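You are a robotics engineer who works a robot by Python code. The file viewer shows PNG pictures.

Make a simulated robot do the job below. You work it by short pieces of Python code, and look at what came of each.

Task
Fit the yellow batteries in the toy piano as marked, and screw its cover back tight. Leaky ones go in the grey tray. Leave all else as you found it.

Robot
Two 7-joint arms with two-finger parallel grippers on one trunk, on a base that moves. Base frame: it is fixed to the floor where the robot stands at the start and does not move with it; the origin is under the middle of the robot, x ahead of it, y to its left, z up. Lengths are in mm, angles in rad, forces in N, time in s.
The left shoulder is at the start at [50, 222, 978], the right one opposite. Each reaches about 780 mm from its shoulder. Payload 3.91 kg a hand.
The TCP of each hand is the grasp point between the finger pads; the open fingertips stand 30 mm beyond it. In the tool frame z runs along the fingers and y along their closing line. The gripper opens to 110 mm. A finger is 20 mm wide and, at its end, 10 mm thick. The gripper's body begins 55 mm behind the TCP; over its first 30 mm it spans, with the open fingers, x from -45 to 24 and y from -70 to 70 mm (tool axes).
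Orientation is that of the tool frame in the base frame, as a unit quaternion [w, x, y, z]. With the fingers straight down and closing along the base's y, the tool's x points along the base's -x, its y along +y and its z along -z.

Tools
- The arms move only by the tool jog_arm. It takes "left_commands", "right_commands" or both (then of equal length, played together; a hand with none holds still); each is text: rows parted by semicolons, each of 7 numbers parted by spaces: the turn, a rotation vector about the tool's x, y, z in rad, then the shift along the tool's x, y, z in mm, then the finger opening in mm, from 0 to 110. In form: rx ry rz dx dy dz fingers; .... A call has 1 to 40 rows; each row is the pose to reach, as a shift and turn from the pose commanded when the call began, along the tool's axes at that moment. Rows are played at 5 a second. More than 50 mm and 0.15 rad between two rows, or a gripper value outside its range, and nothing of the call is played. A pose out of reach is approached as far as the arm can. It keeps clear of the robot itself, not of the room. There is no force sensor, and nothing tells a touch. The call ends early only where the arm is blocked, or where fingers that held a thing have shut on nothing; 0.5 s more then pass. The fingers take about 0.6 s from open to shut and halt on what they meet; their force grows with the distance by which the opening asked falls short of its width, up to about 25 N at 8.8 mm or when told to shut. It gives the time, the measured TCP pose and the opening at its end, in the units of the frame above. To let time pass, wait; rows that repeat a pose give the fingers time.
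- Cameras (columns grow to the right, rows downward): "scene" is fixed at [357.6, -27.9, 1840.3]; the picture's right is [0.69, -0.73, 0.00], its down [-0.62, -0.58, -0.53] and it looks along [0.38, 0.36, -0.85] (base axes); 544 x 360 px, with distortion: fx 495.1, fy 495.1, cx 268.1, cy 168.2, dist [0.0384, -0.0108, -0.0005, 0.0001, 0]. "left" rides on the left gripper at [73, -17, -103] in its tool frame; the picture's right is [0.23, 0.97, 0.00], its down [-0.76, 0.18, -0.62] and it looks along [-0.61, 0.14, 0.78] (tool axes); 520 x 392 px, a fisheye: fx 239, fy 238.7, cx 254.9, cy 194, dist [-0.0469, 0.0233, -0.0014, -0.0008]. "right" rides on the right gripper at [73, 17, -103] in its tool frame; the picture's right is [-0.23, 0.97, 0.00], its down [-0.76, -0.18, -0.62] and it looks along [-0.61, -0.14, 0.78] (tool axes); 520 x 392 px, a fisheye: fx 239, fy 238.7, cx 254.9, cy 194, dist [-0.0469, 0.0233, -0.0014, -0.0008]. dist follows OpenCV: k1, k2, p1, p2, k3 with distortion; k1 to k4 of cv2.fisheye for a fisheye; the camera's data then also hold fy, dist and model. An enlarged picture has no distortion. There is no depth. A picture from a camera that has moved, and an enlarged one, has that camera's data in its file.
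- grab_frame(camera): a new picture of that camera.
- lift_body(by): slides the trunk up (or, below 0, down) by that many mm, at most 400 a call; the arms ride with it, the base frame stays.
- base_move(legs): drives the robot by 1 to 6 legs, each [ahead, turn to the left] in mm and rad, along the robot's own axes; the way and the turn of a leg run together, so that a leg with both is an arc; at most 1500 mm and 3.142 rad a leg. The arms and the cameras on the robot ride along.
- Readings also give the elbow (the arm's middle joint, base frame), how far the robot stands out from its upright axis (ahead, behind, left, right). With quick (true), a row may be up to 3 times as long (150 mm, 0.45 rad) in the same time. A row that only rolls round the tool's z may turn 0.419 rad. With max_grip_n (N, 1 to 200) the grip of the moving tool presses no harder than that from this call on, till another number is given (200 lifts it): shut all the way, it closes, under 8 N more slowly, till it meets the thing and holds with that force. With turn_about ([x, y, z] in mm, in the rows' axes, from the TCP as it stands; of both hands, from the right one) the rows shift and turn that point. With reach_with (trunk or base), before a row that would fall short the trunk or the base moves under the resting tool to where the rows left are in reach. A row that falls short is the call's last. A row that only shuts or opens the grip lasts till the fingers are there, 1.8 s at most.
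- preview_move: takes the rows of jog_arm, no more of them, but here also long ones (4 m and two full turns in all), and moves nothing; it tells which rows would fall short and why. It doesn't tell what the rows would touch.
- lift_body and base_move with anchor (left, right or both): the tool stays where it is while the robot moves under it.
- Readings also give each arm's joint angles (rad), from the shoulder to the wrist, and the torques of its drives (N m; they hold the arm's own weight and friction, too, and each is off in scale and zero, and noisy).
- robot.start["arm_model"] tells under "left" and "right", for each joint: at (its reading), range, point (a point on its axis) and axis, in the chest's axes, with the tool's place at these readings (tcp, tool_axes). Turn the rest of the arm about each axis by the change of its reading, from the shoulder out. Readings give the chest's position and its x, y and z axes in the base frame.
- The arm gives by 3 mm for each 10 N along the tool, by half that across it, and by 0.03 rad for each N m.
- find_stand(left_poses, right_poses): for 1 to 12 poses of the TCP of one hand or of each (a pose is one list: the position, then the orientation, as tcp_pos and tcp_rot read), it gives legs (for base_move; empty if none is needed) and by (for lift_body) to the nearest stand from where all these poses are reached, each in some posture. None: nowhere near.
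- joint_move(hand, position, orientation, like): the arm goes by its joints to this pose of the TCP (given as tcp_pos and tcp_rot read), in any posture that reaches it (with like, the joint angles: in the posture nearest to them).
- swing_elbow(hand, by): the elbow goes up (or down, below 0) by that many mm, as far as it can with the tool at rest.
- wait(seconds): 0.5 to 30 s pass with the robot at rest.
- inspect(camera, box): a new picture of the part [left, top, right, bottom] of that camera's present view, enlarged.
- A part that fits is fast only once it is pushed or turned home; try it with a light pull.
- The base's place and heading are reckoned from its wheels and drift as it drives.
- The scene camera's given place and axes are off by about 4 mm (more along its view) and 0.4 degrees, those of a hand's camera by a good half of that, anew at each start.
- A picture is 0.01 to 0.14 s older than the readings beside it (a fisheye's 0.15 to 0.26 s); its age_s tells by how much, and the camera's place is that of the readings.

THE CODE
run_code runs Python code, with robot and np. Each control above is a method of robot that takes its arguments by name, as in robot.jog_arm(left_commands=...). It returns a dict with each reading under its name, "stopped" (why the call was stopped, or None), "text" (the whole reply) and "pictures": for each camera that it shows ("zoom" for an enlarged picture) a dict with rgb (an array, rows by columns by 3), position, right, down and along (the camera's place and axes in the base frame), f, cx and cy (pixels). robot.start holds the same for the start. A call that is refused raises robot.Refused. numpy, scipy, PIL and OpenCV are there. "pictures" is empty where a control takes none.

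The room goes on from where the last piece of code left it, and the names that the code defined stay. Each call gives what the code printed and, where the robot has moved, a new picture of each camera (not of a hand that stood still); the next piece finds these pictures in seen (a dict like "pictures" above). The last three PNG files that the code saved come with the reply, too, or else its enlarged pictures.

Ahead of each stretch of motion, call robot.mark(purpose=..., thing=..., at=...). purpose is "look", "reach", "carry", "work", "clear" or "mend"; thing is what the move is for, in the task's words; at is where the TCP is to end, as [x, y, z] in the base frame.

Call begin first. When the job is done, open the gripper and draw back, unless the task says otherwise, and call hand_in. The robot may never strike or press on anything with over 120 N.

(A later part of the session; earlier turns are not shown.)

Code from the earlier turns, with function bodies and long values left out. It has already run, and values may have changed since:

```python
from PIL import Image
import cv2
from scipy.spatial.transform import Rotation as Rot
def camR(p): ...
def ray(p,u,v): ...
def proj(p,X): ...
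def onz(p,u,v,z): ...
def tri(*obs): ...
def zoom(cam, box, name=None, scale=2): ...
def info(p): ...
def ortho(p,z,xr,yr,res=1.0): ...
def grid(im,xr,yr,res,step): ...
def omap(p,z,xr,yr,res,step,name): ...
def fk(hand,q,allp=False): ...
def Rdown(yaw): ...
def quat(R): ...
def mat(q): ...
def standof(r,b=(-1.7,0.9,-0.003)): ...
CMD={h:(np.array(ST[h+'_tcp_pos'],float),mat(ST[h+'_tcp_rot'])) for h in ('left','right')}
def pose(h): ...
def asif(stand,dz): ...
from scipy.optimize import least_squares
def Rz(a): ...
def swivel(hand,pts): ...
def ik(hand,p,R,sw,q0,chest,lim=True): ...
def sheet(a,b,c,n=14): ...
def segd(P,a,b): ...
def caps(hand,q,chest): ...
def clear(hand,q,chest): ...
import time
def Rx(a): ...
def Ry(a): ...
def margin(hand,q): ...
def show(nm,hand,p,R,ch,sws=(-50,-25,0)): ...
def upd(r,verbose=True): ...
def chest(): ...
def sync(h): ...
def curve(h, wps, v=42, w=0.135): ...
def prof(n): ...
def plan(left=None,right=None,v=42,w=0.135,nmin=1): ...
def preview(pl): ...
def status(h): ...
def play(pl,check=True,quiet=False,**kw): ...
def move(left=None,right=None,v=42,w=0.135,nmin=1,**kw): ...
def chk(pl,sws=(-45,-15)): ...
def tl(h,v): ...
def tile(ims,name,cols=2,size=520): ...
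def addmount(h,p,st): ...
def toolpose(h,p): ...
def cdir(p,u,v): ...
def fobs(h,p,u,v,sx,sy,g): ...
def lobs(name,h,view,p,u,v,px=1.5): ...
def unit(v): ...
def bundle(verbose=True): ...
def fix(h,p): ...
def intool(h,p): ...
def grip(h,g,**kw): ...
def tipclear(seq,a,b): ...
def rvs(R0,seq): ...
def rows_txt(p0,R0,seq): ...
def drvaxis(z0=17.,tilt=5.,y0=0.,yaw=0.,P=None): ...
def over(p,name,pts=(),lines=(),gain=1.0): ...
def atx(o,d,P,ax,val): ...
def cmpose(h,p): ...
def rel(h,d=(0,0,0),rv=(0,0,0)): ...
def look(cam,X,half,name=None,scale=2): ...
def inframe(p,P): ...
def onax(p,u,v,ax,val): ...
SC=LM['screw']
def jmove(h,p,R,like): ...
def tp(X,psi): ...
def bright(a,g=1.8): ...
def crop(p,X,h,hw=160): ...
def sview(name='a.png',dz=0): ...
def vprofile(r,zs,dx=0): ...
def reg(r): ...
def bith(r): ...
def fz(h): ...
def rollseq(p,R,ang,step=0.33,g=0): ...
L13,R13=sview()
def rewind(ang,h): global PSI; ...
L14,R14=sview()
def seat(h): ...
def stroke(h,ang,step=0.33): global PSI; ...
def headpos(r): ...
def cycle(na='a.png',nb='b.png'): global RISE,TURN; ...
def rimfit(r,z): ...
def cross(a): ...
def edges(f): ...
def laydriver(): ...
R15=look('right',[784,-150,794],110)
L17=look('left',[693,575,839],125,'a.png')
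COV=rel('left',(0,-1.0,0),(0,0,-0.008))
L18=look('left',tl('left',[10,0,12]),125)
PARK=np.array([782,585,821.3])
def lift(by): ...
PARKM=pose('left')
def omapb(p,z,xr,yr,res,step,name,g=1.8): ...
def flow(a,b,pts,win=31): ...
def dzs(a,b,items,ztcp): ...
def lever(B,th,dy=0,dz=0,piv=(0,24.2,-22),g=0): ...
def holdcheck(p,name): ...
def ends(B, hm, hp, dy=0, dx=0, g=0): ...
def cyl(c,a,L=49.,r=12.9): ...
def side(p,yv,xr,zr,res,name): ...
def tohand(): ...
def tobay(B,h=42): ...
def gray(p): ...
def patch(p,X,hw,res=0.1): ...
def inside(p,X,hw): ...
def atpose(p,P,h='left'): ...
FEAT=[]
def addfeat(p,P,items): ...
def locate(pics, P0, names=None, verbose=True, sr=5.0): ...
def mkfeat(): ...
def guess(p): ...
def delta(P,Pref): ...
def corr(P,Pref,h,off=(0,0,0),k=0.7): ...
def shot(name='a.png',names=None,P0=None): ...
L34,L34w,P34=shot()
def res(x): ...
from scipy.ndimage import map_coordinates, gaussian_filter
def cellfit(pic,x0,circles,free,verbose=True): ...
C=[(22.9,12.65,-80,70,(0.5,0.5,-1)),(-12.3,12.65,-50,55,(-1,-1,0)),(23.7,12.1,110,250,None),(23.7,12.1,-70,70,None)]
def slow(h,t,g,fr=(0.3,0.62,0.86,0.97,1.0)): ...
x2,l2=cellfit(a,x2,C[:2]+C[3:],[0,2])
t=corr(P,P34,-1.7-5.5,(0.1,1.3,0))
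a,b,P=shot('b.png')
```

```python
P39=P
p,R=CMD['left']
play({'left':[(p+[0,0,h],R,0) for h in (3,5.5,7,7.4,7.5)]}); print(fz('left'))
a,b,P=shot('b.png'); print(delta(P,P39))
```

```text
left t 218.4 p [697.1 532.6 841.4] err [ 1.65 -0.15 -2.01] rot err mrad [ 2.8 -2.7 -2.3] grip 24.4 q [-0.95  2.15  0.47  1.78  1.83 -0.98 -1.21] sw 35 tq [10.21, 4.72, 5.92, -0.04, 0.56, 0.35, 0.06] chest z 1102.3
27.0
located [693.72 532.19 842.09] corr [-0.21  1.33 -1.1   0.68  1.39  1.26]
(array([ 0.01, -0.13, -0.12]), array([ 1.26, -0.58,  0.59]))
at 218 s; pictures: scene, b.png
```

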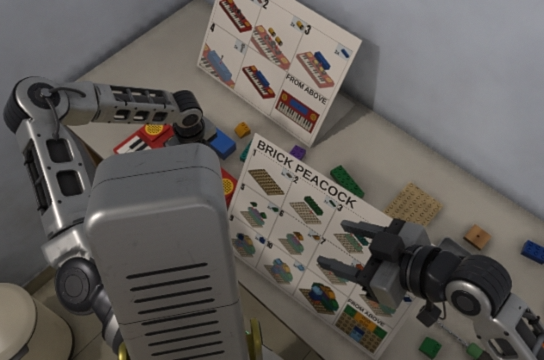

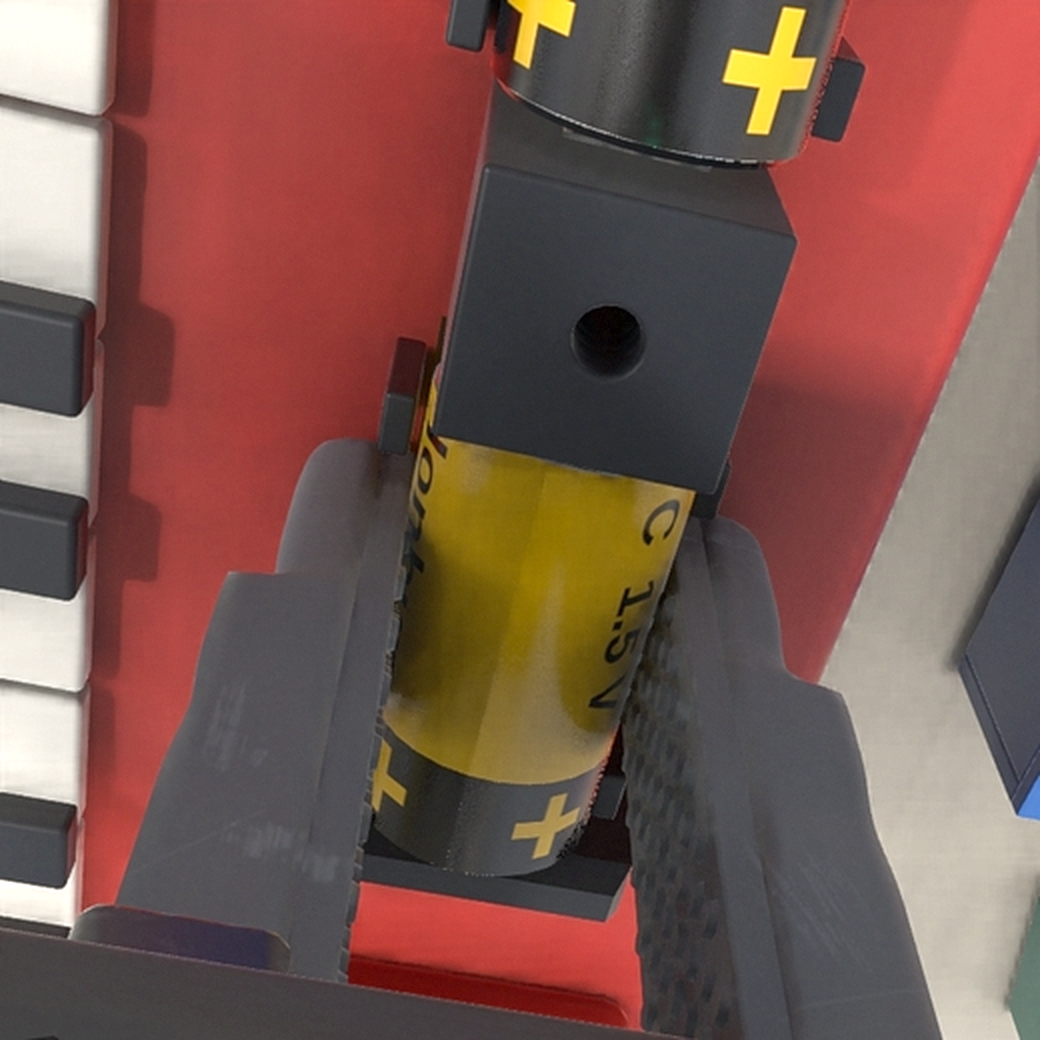

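```python
w=zoom('left',[290,20,460,220]); over(w,'a.png',gain=1.5); W39=w
g18=guess(L18) if False else toolpose('left',L18)
print(g18, COV, PARKM, PARK)
Image.fromarray(bright(L18['rgb'],1.6)).save('b.png'); Image.fromarray(bright(L17['rgb'],1.6)).save('c.png')
```

```text
(array([691.91, 565.75, 851.63]), array([[-0.01,  1.  , -0.  ],
       [ 1.  ,  0.01, -0.  ],
       [-0.  , -0.  , -1.  ]])) (array([692.3, 565.8, 851. ]), array([[-0.01,  1.  ,  0.  ],
       [ 1.  ,  0.01,  0.  ],
       [ 0.  ,  0.  , -1.  ]])) (array([784.5, 586.9, 823. ]), array([[-0.01,  1.  ,  0.  ],
       [ 1.  ,  0.01,  0.  ],
       [ 0.  ,  0.  , -1.  ]])) [782.  585.  821.3]
at 218 s; pictures: a.png, b.png, c.png
```

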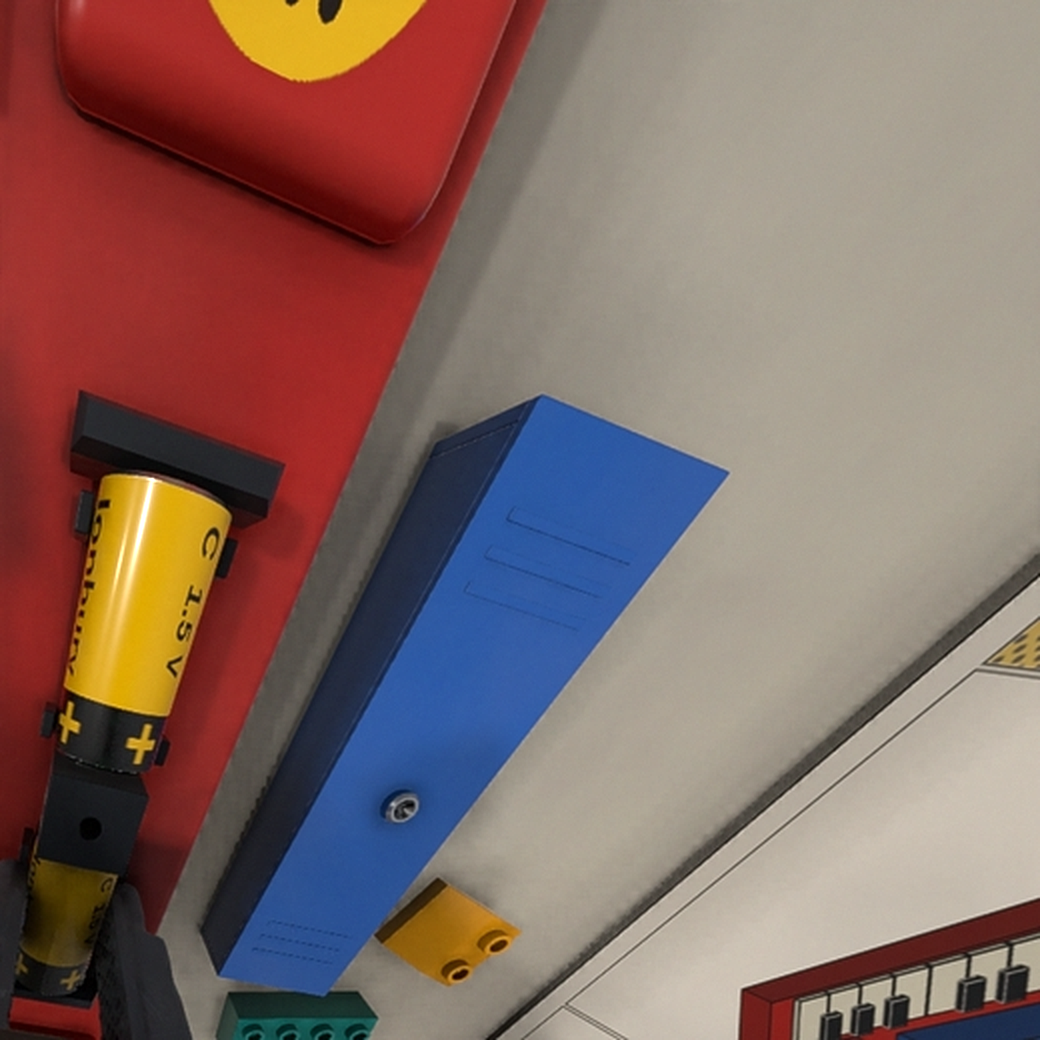

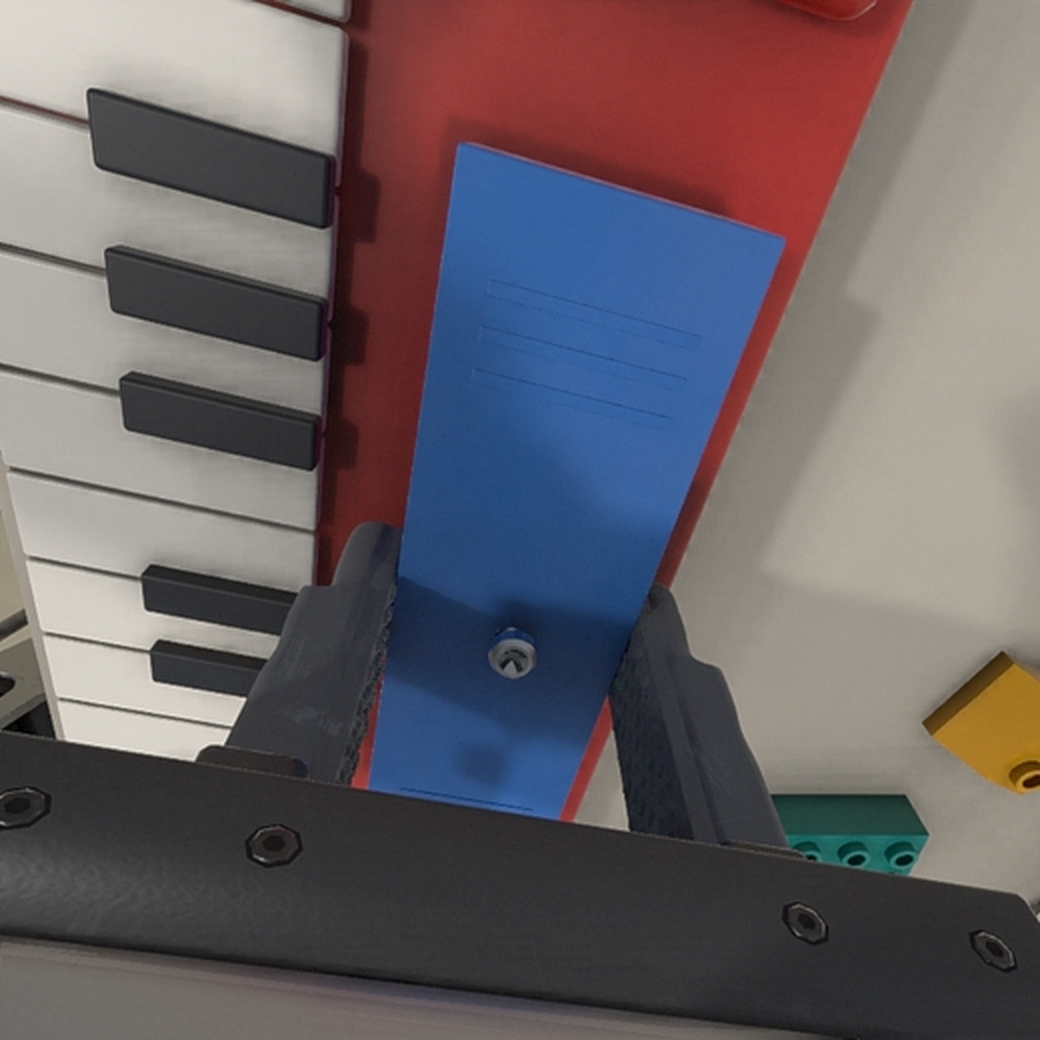

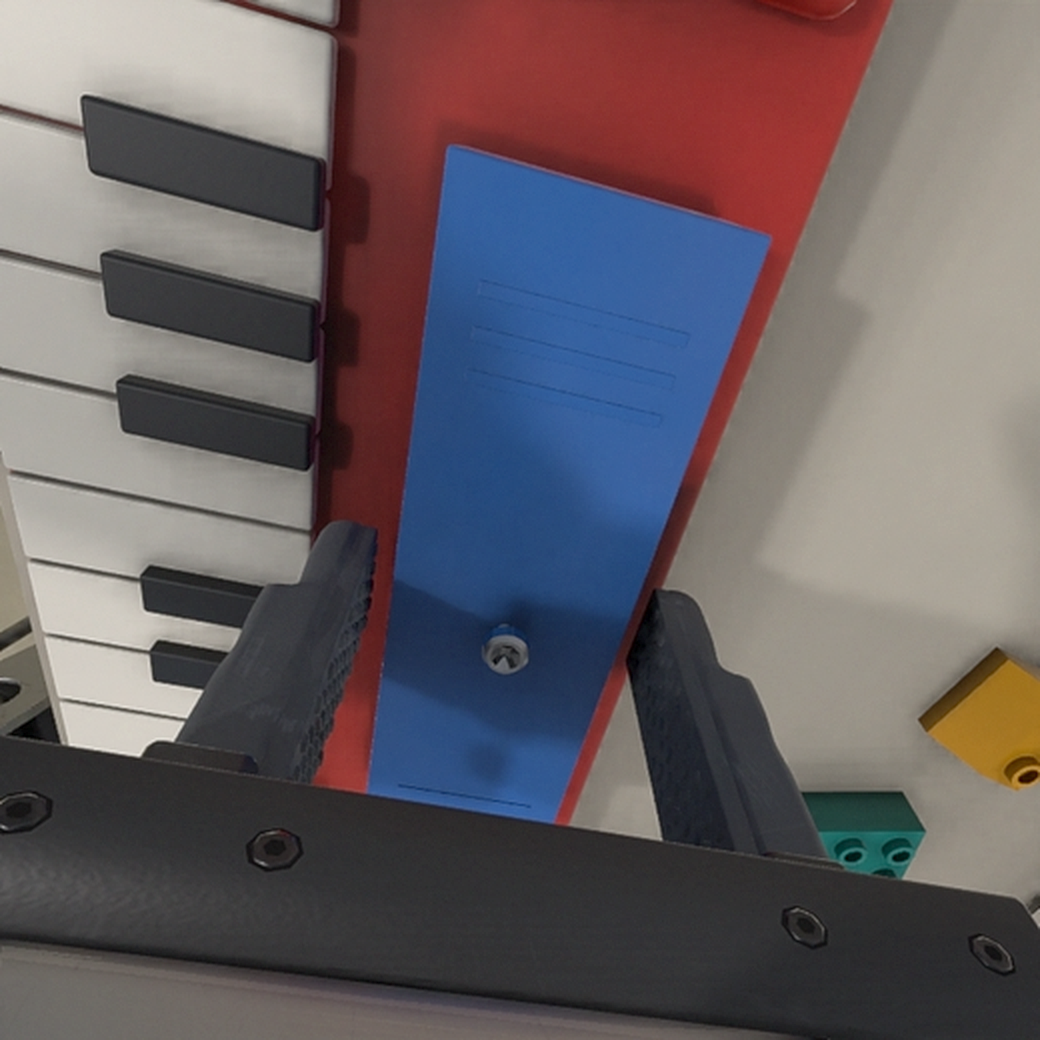

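```python
P17=locate([L17],toolpose('left',L17)); P18=locate([L18],toolpose('left',L18))
for Lx,Px,cs in ((L17,P17,[(446,149),(770,239),(368,793),(556,823)]),(L18,P18,[(457,147),(785,242),(370,788),(562,820)])):
    print([onz(atpose(Lx,Px),*c,839.6).round(1) for c in cs])
q=atpose(W39,P)
for z in (809.5,810.5,811.5):
    cs=np.array([onz(q,*c,z) for c in [(541,396),(729,472),(324,995),(220,974)]])
    print(z,cs.mean(0),np.linalg.norm(cs-np.roll(cs,1,0),axis=1),np.degrees(np.arctan2(*(cs[0]+cs[1]-cs[2]-cs[3])[1::-1])),onz(q,402,808,z+3.5))
print(P[0]-CMD['left'][0],pose('left')[0])
```

```text
wk1:0.73/0.07 b_wk0:0.69/0.04 b_wk6:0.97/0.06 b_wk7:0.86/0.03
located [694.41 566.21 854.3 ] corr [ 0.97  1.37  1.9  -0.24  0.71 -4.56]
wk1:0.90/0.03 b_wk0:0.92/0.07 b_wk6:0.97/0.23 b_wk7:0.85/0.19
located [692.63 566.4  852.13] corr [ 0.73  0.65  0.5  -0.64  0.48 -4.03]
[array([669.9, 638.4, 839.6]), array([716. , 638.9, 839.6]), array([671. , 515.6, 839.6]), array([717.4, 515.7, 839.6])]
[array([669.3, 638.4, 839.6]), array([715.4, 638.7, 839.6]), array([670.4, 518.2, 839.6]), array([716.8, 518.2, 839.6])]
809.5 [782.72 585.36 809.5 ] [146.49  46.17 147.52  45.5 ] 90.50976944608178 [783.37 584.61 813.  ]
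810.5 [781.96 585.51 810.5 ] [145.42  45.83 146.44  45.17] 90.50976944608175 [782.58 584.77 814.  ]
811.5 [781.2  585.66 811.5 ] [144.35  45.49 145.37  44.84] 90.50976944608173 [781.8  584.93 815.  ]
[-1.72 -0.56 -1.32] [697.1 532.6 841.4]
at 218 s; pictures: none, as the robot has not moved
```

```python
p,R=CMD['left']; Rc=Rz(0.004)@R
CG=np.array([784.7,586.0,820.5])
pl=plan(left=[(p+[0,0,32],R,42),(p+[30,18,48],R,54),(CG+[-4,-2,52],Rc,60),(CG+[0,0,12],Rc,60)],v=34)
pl['left']+=[(CG+[0,0,h],Rc,60) for h in (5,1,0)]
chk(pl,(30,))
print([np.round(x[0]).tolist() for x in pl['left']])
```

```text
left rows 11 sw 30 clear (112, 'body', 'card', 1) margin (0.0, 1, 5)
every row is in reach
[[695.0, 533.0, 854.0], [695.0, 533.0, 876.0], [718.0, 546.0, 890.0], [744.0, 562.0, 889.0], [769.0, 577.0, 882.0], [783.0, 585.0, 859.0], [785.0, 586.0, 840.0], [785.0, 586.0, 832.0], [785.0, 586.0, 826.0], [785.0, 586.0, 822.0], [785.0, 586.0, 820.0]]
at 218 s; pictures: scene
```

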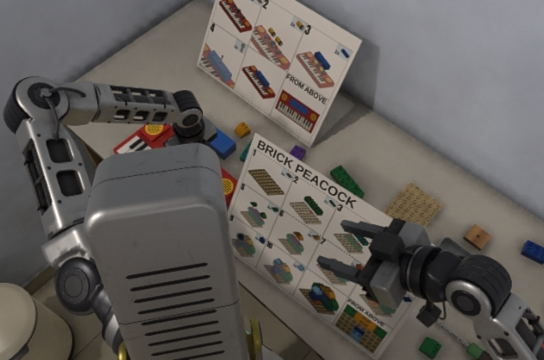

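```python
robot.mark(purpose="clear",thing="second yellow battery",at=(p+[0,0,32]).tolist())
play({'left':[(p+[0,0,-1.5],R,40),(p+[0,0,-1.5],R,40)]},check=False,quiet=False)
robot.mark(purpose="reach",thing="battery cover",at=CG.tolist())
pl['left']=[(x[0],x[1],max(x[2],40)) for x in pl['left']]
play(pl)
time.sleep(0.5)
L40=zoom('left',[150,40,380,260]); over(L40,'a.png',gain=1.6); print(fz('left'))
```

```text
left t 219.0 p [696.6 531.7 840.3] err [ 1.15 -1.05 -1.61] rot err mrad [ 2.8 -2.7 -2.3] grip 40.6 q [-0.95  2.15  0.47  1.77  1.83 -0.98 -1.21] sw 35 tq [9.2, 4.21, 4.99, -1.11, 0.12, -0.1, 0.0] chest z 1102.4
left t 221.5 p [784.9 585.4 820.4] err [ 0.2 -0.6 -0.1] rot err mrad [ 1.4 -4.1  3.6] grip 59.6 q [-1.16  2.55  0.25  1.19  2.52 -0.86 -1.75] sw 63 tq [12.66, 2.76, 2.25, -3.13, 0.08, 0.07, 0.02] chest z 1103.4
25.5
at 222 s; pictures: scene, left, a.png
```

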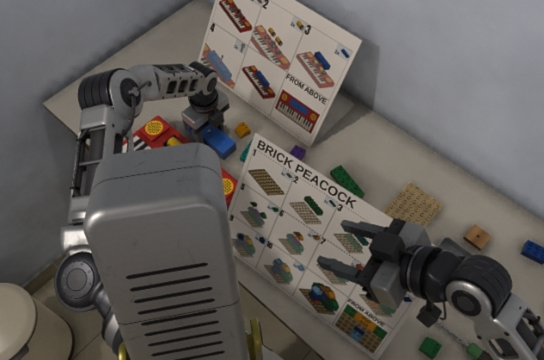

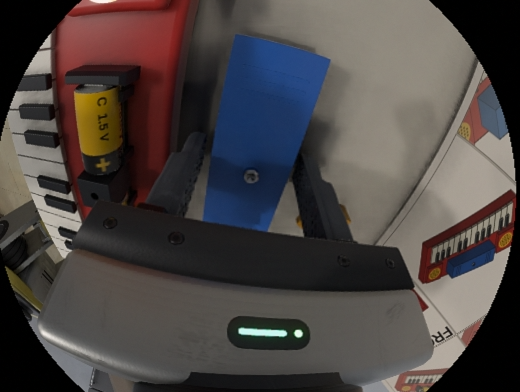

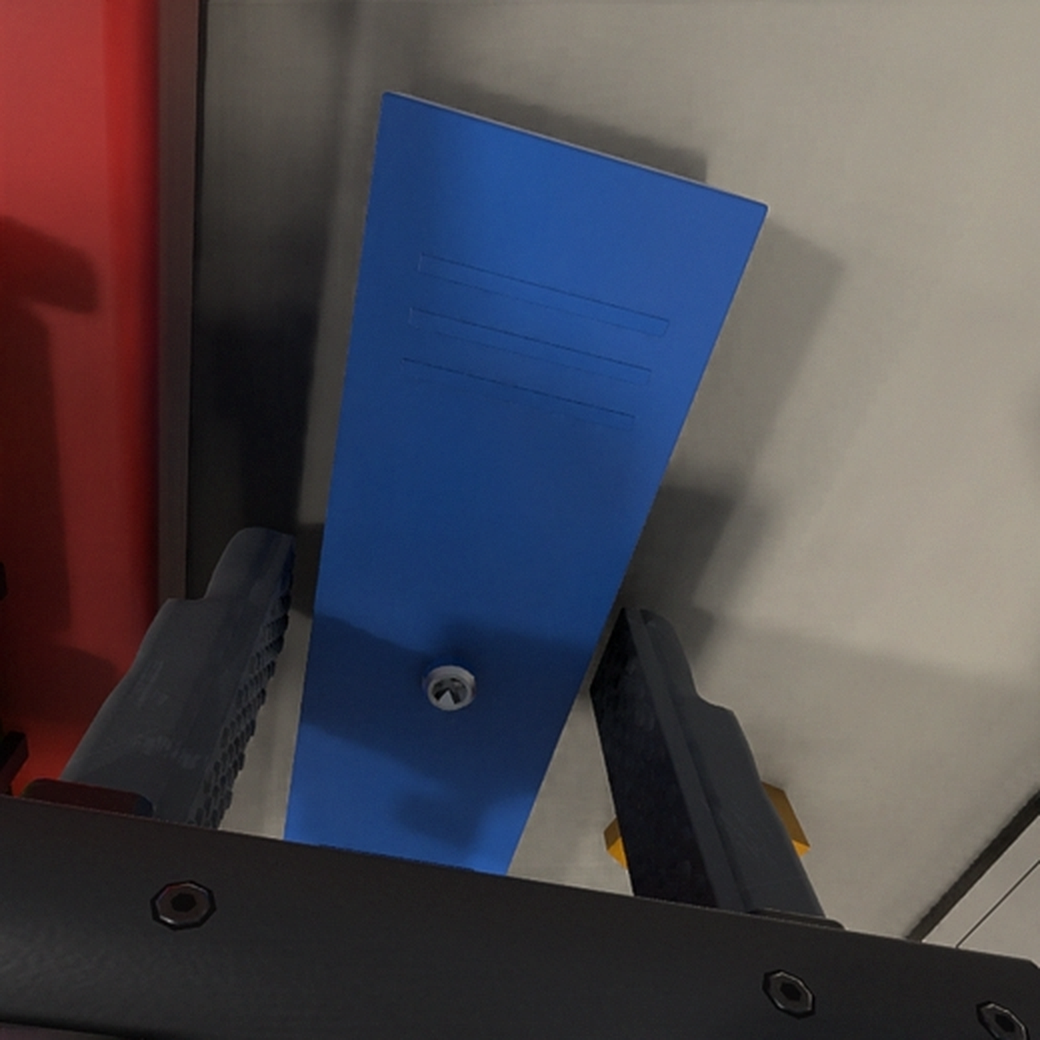

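```python
def coverfit(pic,x0,free=(0,1,2,4,5),W=46.1,Lh=72.6,verbose=True):
    q=intool('left',pic); f=pic['rgb'].astype(float)
    im=gaussian_filter((f[...,2]-f[...,0]),1.0)
    segs=[((Lh-3,-W/2),(-35,-W/2)),((Lh-3,W/2),(-35,W/2)),((Lh,-W/2+3),(Lh,W/2-3))]
    def pts(x,c):
        u=np.linspace(c[0],c[1],40); return x[:3]+np.c_[u,np.zeros(40)]@Rot.from_rotvec(x[3:]).as_matrix().T
    x=np.array(x0,float); free=list(free)
    for sr in (22,8,4):
        E=[]; cen=proj(q,x[:3]+[20,0,0])[0]
        for c in segs:
            uv=proj(q,pts(x,c)); tg=unit(uv[-1]-uv[0]); n=np.array([-tg[1],tg[0]]); n*=np.sign((cen-uv[20])@n)
            s=np.arange(-sr,sr+.01,0.2); S=uv[:,None]+n*s[None,:,None]
            pr=map_coordinates(im,[S[...,1],S[...,0]],order=3); E.append((uv+n*s[np.gradient(pr,axis=1).argmax(1)][:,None],n))
        def res(z):
            y=x.copy(); y[free]=z
            return np.concatenate([(proj(q,pts(y,c))-e)@n for c,(e,n) in zip(segs,E)])
        r=least_squares(res,x[free],loss='soft_l1',f_scale=0.5); x[free]=r.x
    if verbose: print('cover in tool',x[:3].round(2),(x[3:]*1e3).round(1),np.median(np.abs(r.fun)).round(2))
    return x
c17=coverfit(L17,[0,0,13,0,0,0]); c18=coverfit(L18,[0,0,12.5,0,0,0]); c40=coverfit(L40,[0,0,12.5,0,0,0])
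for Px,c in((P17,c17),(P18,c18)): print(Px[0]+Px[1]@c[:3])
```

```text
cover in tool [ 0.38 -0.99 14.45] [ 0.   4.2 -8. ] 0.19
cover in tool [ 0.14  0.01 12.52] [0.  7.2 0.1] 0.2
cover in tool [ 0.86 -1.1  10.  ] [0.  7.8 1. ] 0.2
[693.37 566.57 839.86]
[692.6  566.52 839.61]
at 222 s; pictures: none, as the robot has not moved
```

```python
t=rel('left',(0,-0.7,0))
play({'left':[(t[0],t[1],50),(t[0],t[1],0),(t[0],t[1],0)]},check=False)
time.sleep(0.3)
L41=zoom('left',[150,40,380,260]); c41=coverfit(L41,c40)
CSEAT=np.array([693.05,566.5,839.6])
Pc=(CSEAT-P18[1]@c41[:3],P18[1]); print(Pc)
p,R=CMD['left']; Tc=Pc[0]+[2.3,0.8,-1.6]
pl=plan(left=[(p+[0,0,40],R,0),(p+[-22,-5,76],R,0),(Tc+[12,2,52],R,0),(Tc+[0,0,30],R,0)],v=32)
pl['left']+=[(Tc+[0,0,h],R,0) for h in (23,19,18)]
print([np.round(x[0]).tolist() for x in pl['left']]); print(preview(pl))
```

```text
left t 222.7 p [784.9 585.4 820.2] err [ 0.9  -0.59 -0.3 ] rot err mrad [ 1.4 -4.1  3.6] grip 45.4 q [-1.16  2.55  0.25  1.19  2.52 -0.86 -1.75] sw 63 tq [12.92, 2.71, 2.26, -3.02, 0.03, -0.02, 0.03] chest z 1103.3
cover in tool [0.43 0.07 9.29] [0.  8.  0.5] 0.2
(array([693.01, 566.08, 848.9 ]), array([[-0.,  1., -0.],
       [ 1.,  0., -0.],
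       [-0., -0., -1.]]))
[[784.0, 586.0, 830.0], [784.0, 586.0, 850.0], [779.0, 585.0, 878.0], [760.0, 581.0, 897.0], [733.0, 574.0, 899.0], [705.0, 569.0, 899.0], [697.0, 567.0, 884.0], [695.0, 567.0, 877.0], [695.0, 567.0, 870.0], [695.0, 567.0, 866.0], [695.0, 567.0, 865.0]]
every row is in reach
at 223 s; pictures: scene, left, 634_zoom.png
```

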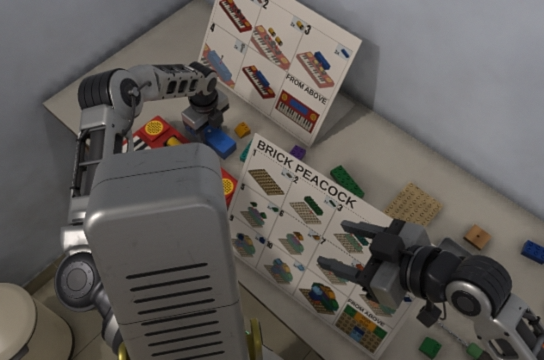

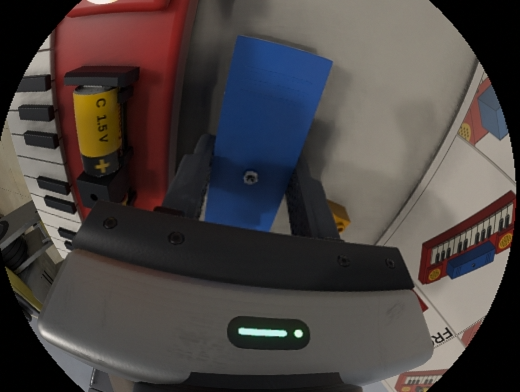

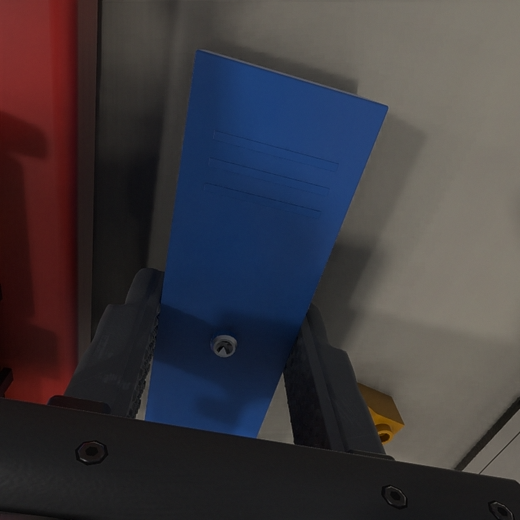

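```python
robot.mark(purpose="carry",thing="battery cover",at=Tc.tolist())
play(pl); print(fz('left'))
def cshot(name='a.png'):
    global cx_
    time.sleep(0.5); a=zoom('left',[150,40,380,260]); b=zoom('left',[80,10,330,240])
    g=guess(a); P=locate([b],(g[0]+[-2.7,-0.5,1.2],g[1]),['wk','b_wk','spk'],verbose=True)
    cx_=coverfit(a,c41); over(atpose(b,P),name,pts=[f[1] for f in FEAT if 'k' in f[0]],gain=1.6)
    print('cover minus seat',P[0]+P[1]@cx_[:3]-CSEAT,'rot',delta(P,Pc)[1]); return a,b,P
a,b,P=cshot()
```

```text
left t 225.2 p [696.1 566.4 863.7] err [ 0.79 -0.48 -1.6 ] rot err mrad [ 1.4 -4.1  3.6] grip 45.4 q [-0.76  2.29  0.17  1.71  2.11 -0.86 -1.44] sw 49 tq [9.92, 6.54, 3.87, -1.65, -0.05, 0.05, 0.07] chest z 1103.2
26.1
spk0:0.93/0.02 spk1:0.95/0.02 wk0:0.86/0.11 wk1:0.92/0.03 wk3:0.93/0.06 wk4:0.94/0.02 wk5:0.97/0.07 b_wk0:0.90/0.03 b_wk2:0.94/0.05 b_wk3:0.96/0.03 b_wk4:0.98/0.05 b_wk5:0.98/0.06 b_wk6:0.97/0.07 b_wk7:0.98/0.05
located [692.6  566.15 865.15] corr [-0.88  0.33  0.31  0.21  1.    0.06]
cover in tool [0.5  0.07 9.37] [ 0.  11.  -0.4] 0.2
cover minus seat [-0.39  0.12 16.18] rot [ 1.58  2.49 -6.85]
at 225 s; pictures: scene, left, a.png
```

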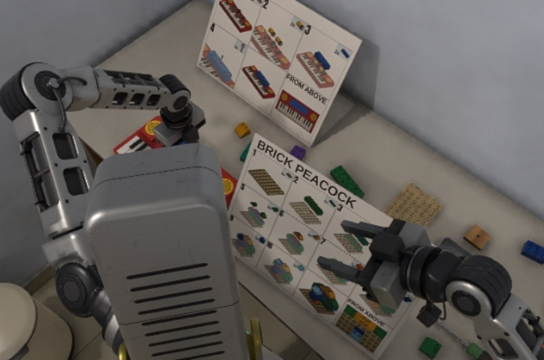

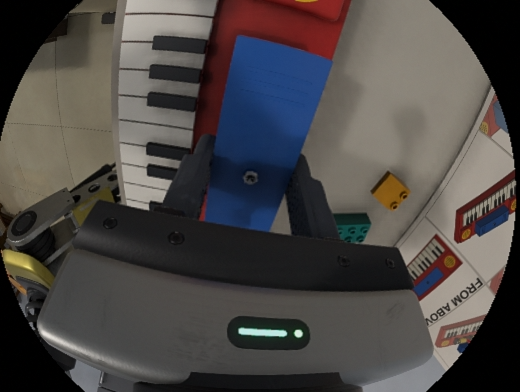

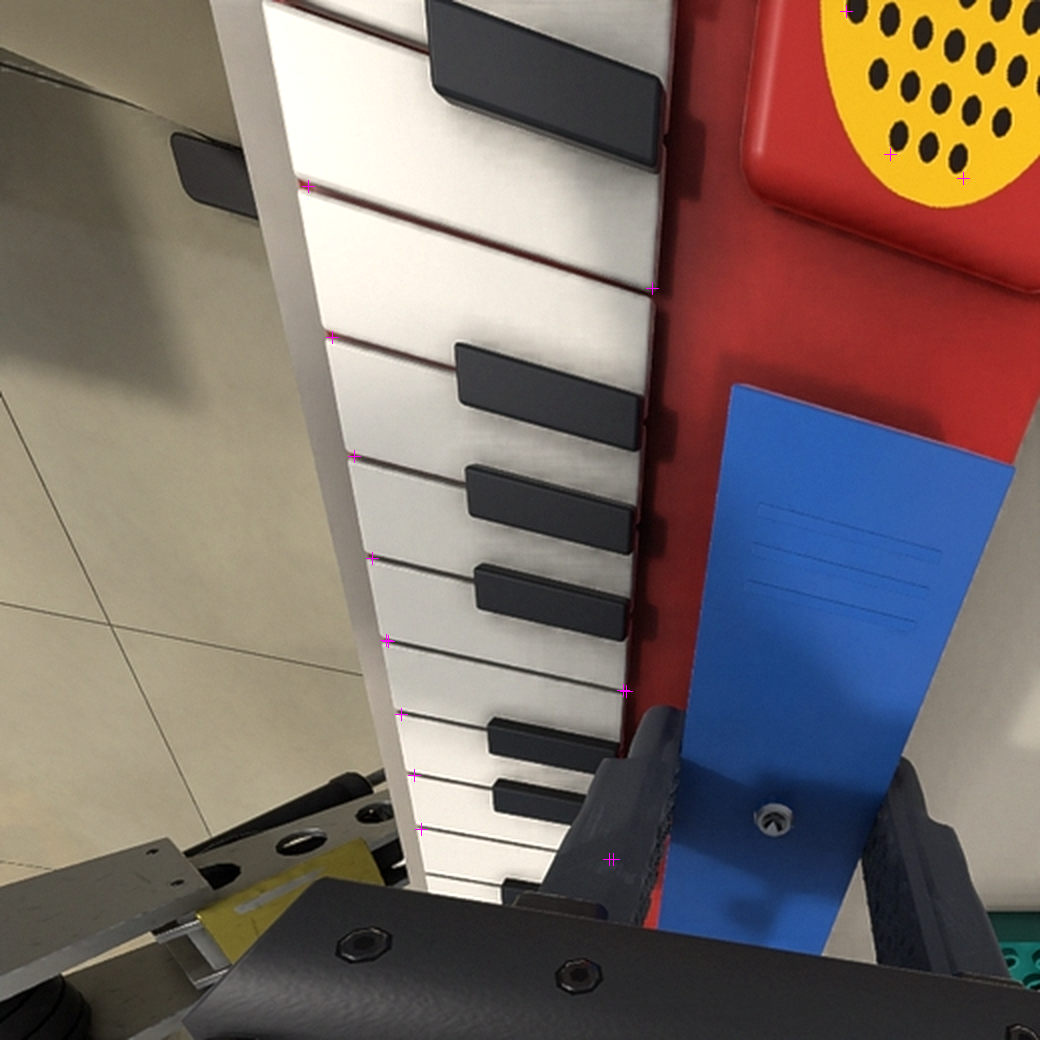

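```python
L42=a
p,R=CMD['left']; t=(p+[0.4,-0.1,-15.2],Rot.from_rotvec([0.001,0.002,-0.005]).as_matrix()@R)
play({'left':slow('left',t,0,(0.2,0.42,0.62,0.8,0.93,1.0,1.0))}); print(fz('left'))
a,b,P=cshot()
l=look('left',CSEAT+[2.7,0.5,3],14); r=look('right',SC+[0,0,10],20)
tile([bright(l['rgb'][300:740,300:740],2.2),bright(r['rgb'][300:740,300:740],1.6)],'b.png')
```

```text
left t 226.7 p [696.9 566.8 848.5] err [ 1.19  0.02 -1.6 ] rot err mrad [ 0.4 -6.1 -2.7] grip 45.4 q [-0.81  2.29  0.18  1.7   2.1  -0.83 -1.44] sw 50 tq [9.94, 6.03, 4.03, -2.05, -0.06, 0.18, 0.03] chest z 1103.2
26.5
spk0:0.91/0.02 spk1:0.94/0.06 wk0:0.86/0.13 wk1:0.90/0.05 wk3:0.94/0.05 wk4:0.95/0.01 wk5:0.97/0.10 b_wk0:0.90/0.05 b_wk2:0.95/0.06 b_wk3:0.97/0.05 b_wk4:0.98/0.04 b_wk5:0.98/0.03 b_wk6:0.97/0.11 b_wk7:0.98/0.06
located [693.38 566.36 850.56] corr [ 0.22 -0.01  0.1   0.45  0.82  2.64]
cover in tool [0.48 0.06 9.23] [ 0.   9.9 -0.1] 0.19
cover minus seat [0.38 0.3  1.73] rot [1.58 2.54 0.42]
at 227 s; pictures: scene, left, a.png, b.png
```

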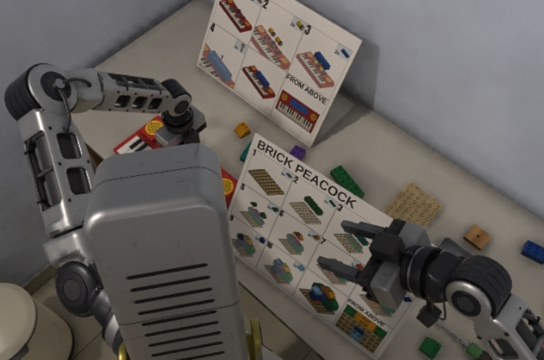

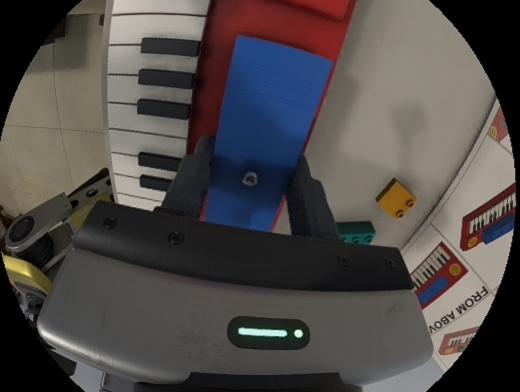

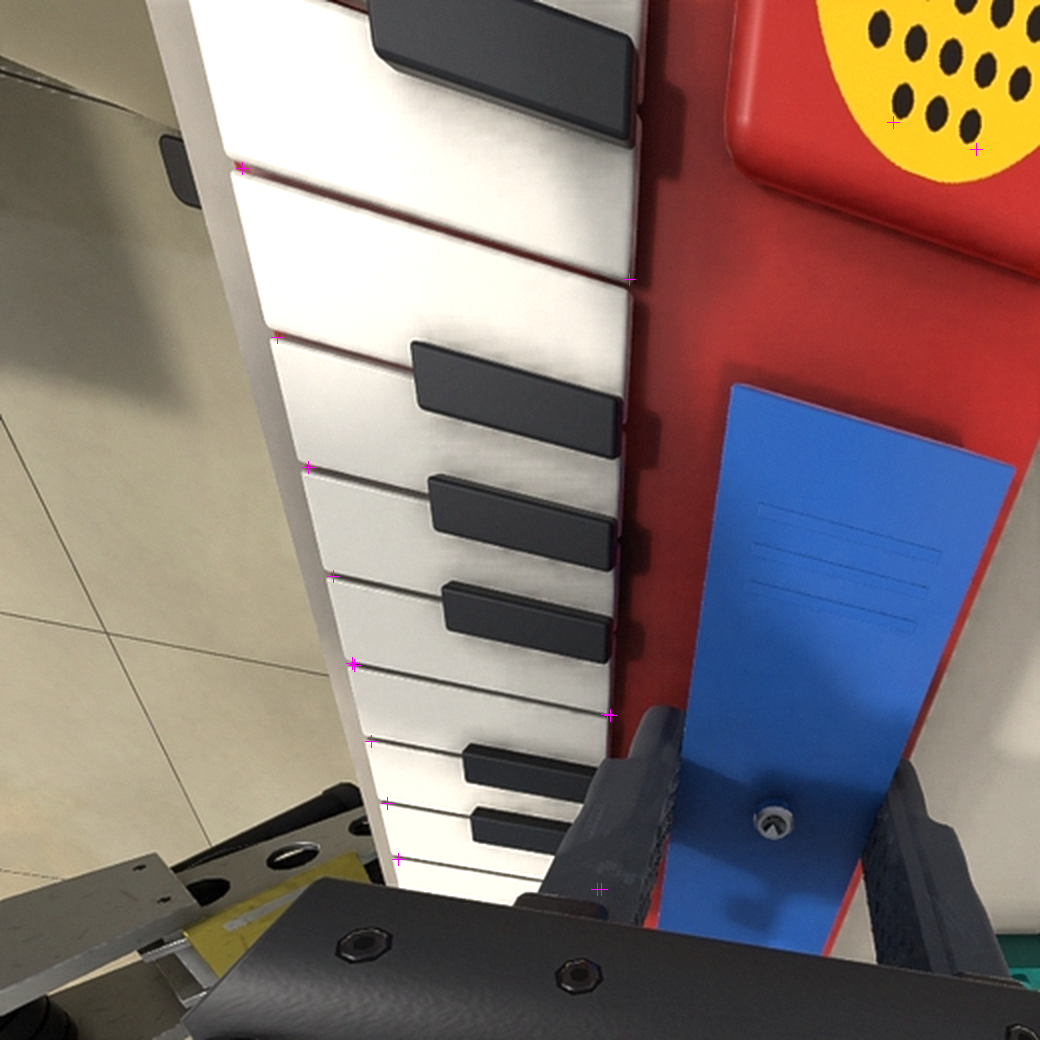

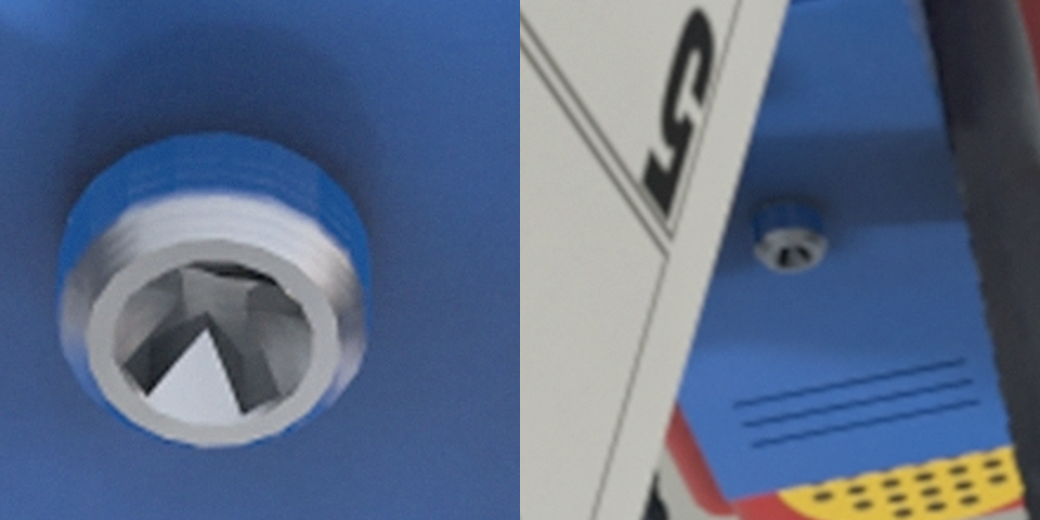

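```python
p,R=CMD['left']; t=(p+[-0.3,-0.2,-4.6],R)
robot.mark(purpose="work",thing="battery cover",at=t[0].tolist())
play({'left':slow('left',t,0,(0.4,0.8,1.0,1.0))}); print(fz('left'))
a,b,P=cshot(); L43=a; P43=P; c43=cx_
def screwcrop(pic,c,n=22):
    q=intool('left',pic); Rm=Rot.from_rotvec(c[3:]).as_matrix()
    s=np.linspace(n/2,-n/2,440); X=c[:3]+(np.stack(np.meshgrid(s-3,-s,indexing='ij')+[np.zeros((440,440))],-1) if isinstance(np.meshgrid(s,s),list) else np.stack(list(np.meshgrid(s-3,-s,indexing='ij'))+[np.zeros((440,440))],-1)).reshape(-1,3)@Rm.T
    uv=proj(q,X).reshape(440,440,2).astype(np.float32); im=bright(cv2.remap(pic['rgb'],uv[...,0],uv[...,1],cv2.INTER_CUBIC),2.0).copy()
    cv2.drawMarker(im,(220,int(220-3*440/n)),(255,0,255),cv2.MARKER_CROSS,16,1); return im
Image.fromarray(np.vstack([np.hstack([screwcrop(L17,c17),screwcrop(L18,c18)]),np.hstack([screwcrop(L41,c41),screwcrop(L43,c43)])])).save('b.png')
```

```text
left t 227.6 p [696.7 567.  848.3] err [1.29 0.42 2.8 ] rot err mrad [ 0.4 -3.3 -2.7] grip 45.4 q [-0.82  2.29  0.19  1.69  2.1  -0.83 -1.44] sw 50 tq [6.55, 4.47, 3.31, -1.14, 0.17, 0.6, -0.02] chest z 1104.1
18.2
spk0:0.90/0.02 spk1:0.93/0.04 wk0:0.87/0.09 wk1:0.92/0.08 wk3:0.93/0.08 wk4:0.95/0.04 wk5:0.96/0.15 b_wk0:0.92/0.07 b_wk2:0.95/0.02 b_wk3:0.97/0.07 b_wk4:0.98/0.03 b_wk5:0.98/0.02 b_wk6:0.97/0.06 b_wk7:0.98/0.03
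located [693.31 566.3  848.47] corr [-0.79  0.04 -1.11  1.09  0.15  2.42]
cover in tool [0.47 0.06 9.23] [0.  9.3 0. ] 0.2
cover minus seat [ 0.31  0.24 -0.36] rot [1.88 1.93 1.73]
at 228 s; pictures: scene, a.png, b.png
```

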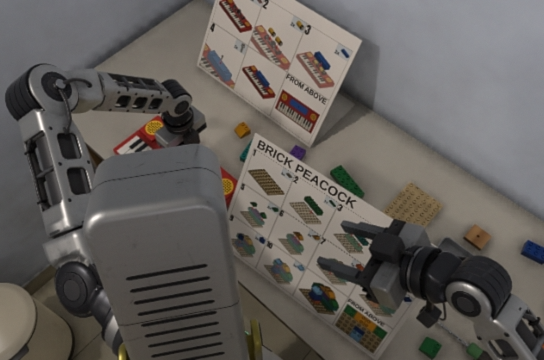

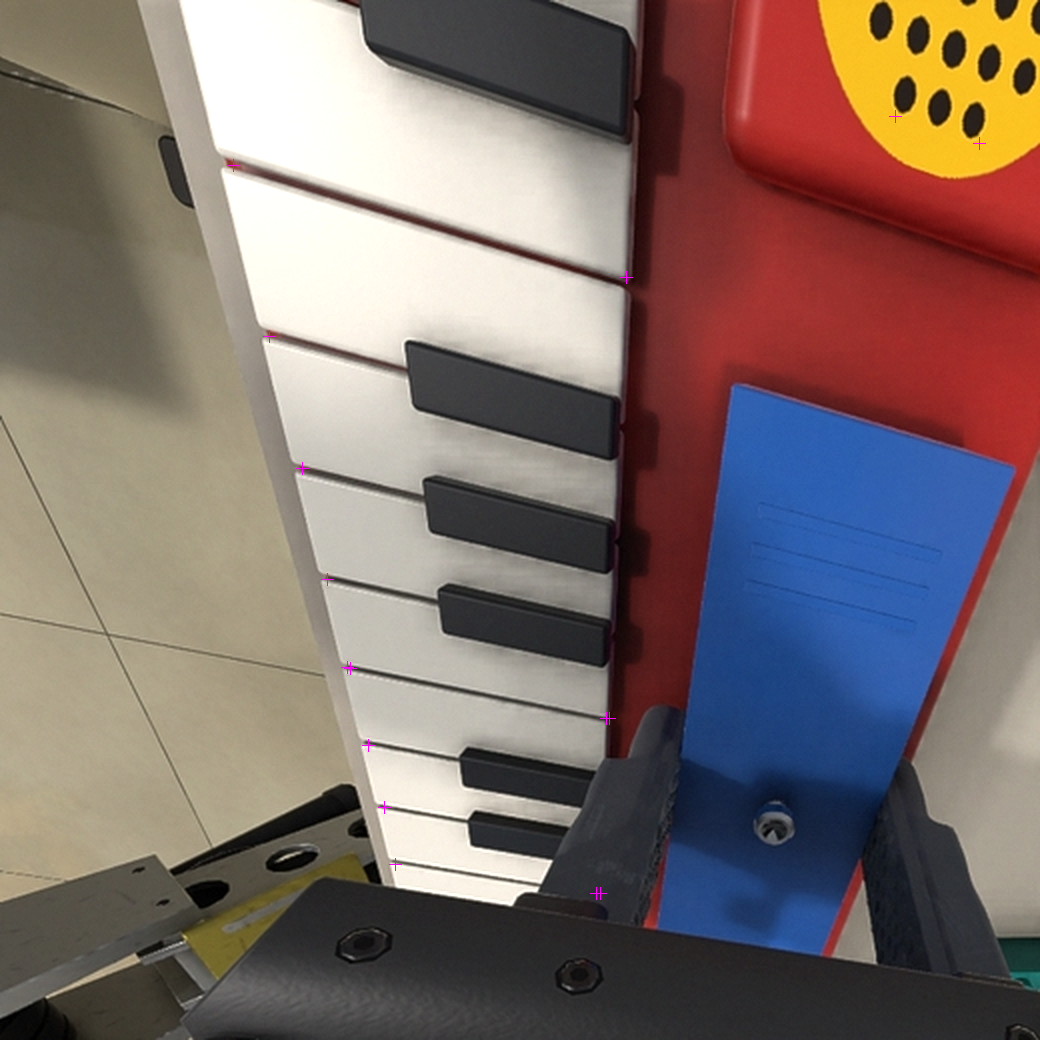

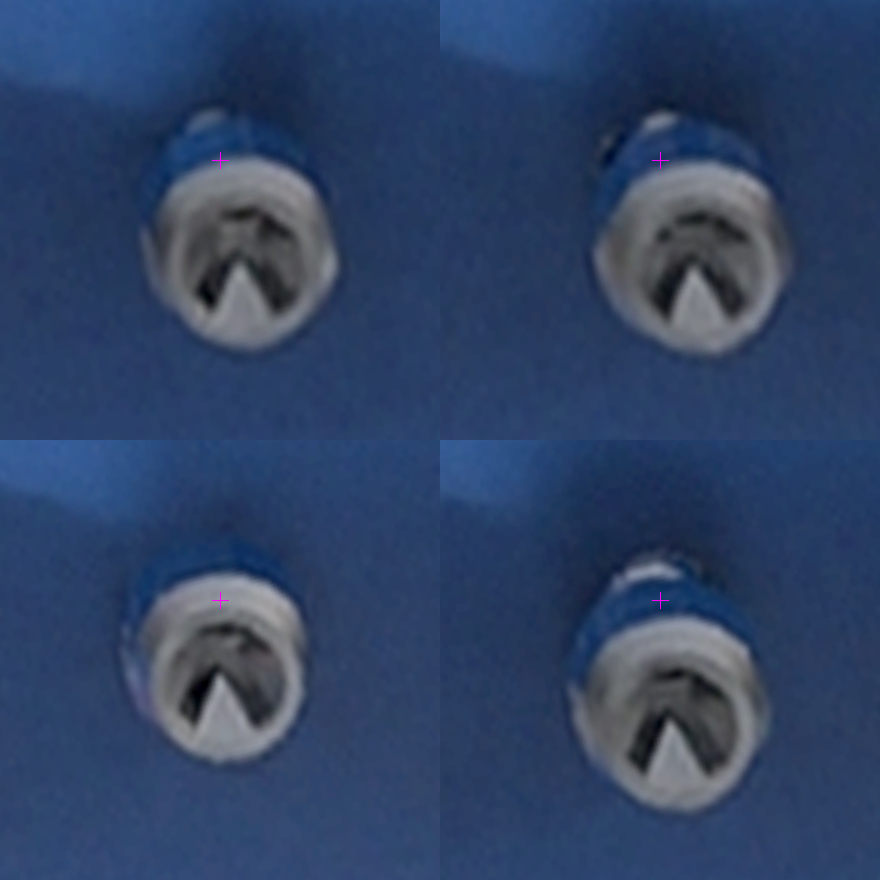

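```python
l=look('left',CSEAT+[2.7,0.5,3],14); r=look('right',SC+[0,0,10],20); L43z,R43=l,r
tile([bright(l['rgb'][300:780,280:760],2.2),bright(r['rgb'][420:620,430:630],1.8)],'a.png')
tile([bright(R15['rgb'],1.6),bright(r['rgb'],1.6)],'b.png')
print(R15['f'],r['f'],R15['position'],r['position'],R14['f'],R13['f'])
```

```text
730.6 3879.6 [ 800.8 -138.8  996.1] [ 638.6  -48.2 1142.8] 3879.6 3879.6
at 228 s; pictures: a.png, b.png
```

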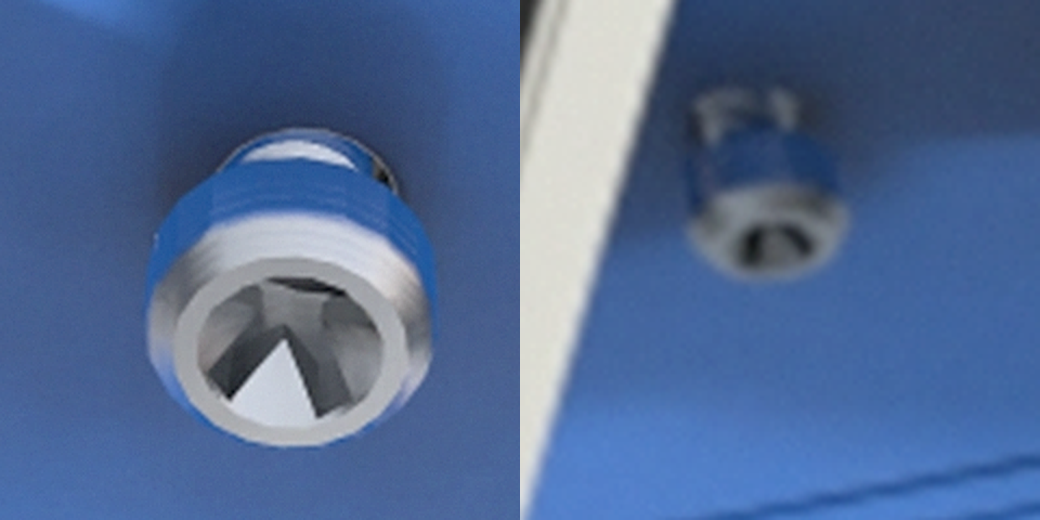

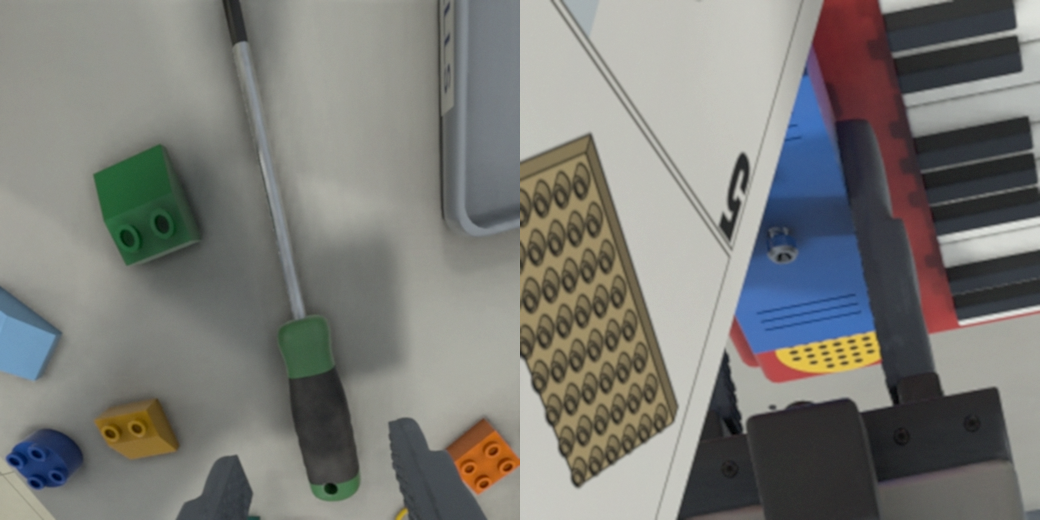

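```python
print(headpos(R14),headpos(R13),R14['position'])
def crop(p,x0,y0,n=300,g=1.8): return np.array(Image.fromarray(bright(p['rgb'][y0:y0+n,x0:x0+n],g)).resize((n*2,n*2),Image.BICUBIC))
Image.fromarray(np.hstack([crop(R14,420,400),crop(R43,420,400)])).save('a.png')
q=intool('left',L43z); s=480/520
arc=[(218,167),(245,142),(275,130),(310,127),(345,135),(375,155),(398,185)]
A=np.array([onz(q,280+u*s,300+v*s,c43[2]) for u,v in arc])
rr_=least_squares(lambda x:np.linalg.norm(A[:,:2]-x[:2],axis=1)-x[2],[0,0,3]); print('hole',rr_.x,rr_.fun.round(2))
for hh in (6.7,7.7,8.7): print(hh,onz(q,280+290*s,300+351*s,c43[2]-hh))
```

```text
(np.float64(0.57), np.float64(0.5)) (np.float64(0.43), np.float64(1.0)) [ 648.7  -42.4 1147.4]
hole [-0.43  0.19  3.21] [-0.01  0.01  0.01  0.01  0.01 -0.04  0.02]
6.7 [-1.26  0.04  2.53]
7.7 [-0.56 -0.1   1.53]
8.7 [ 0.14 -0.24  0.53]
at 228 s; pictures: a.png
```

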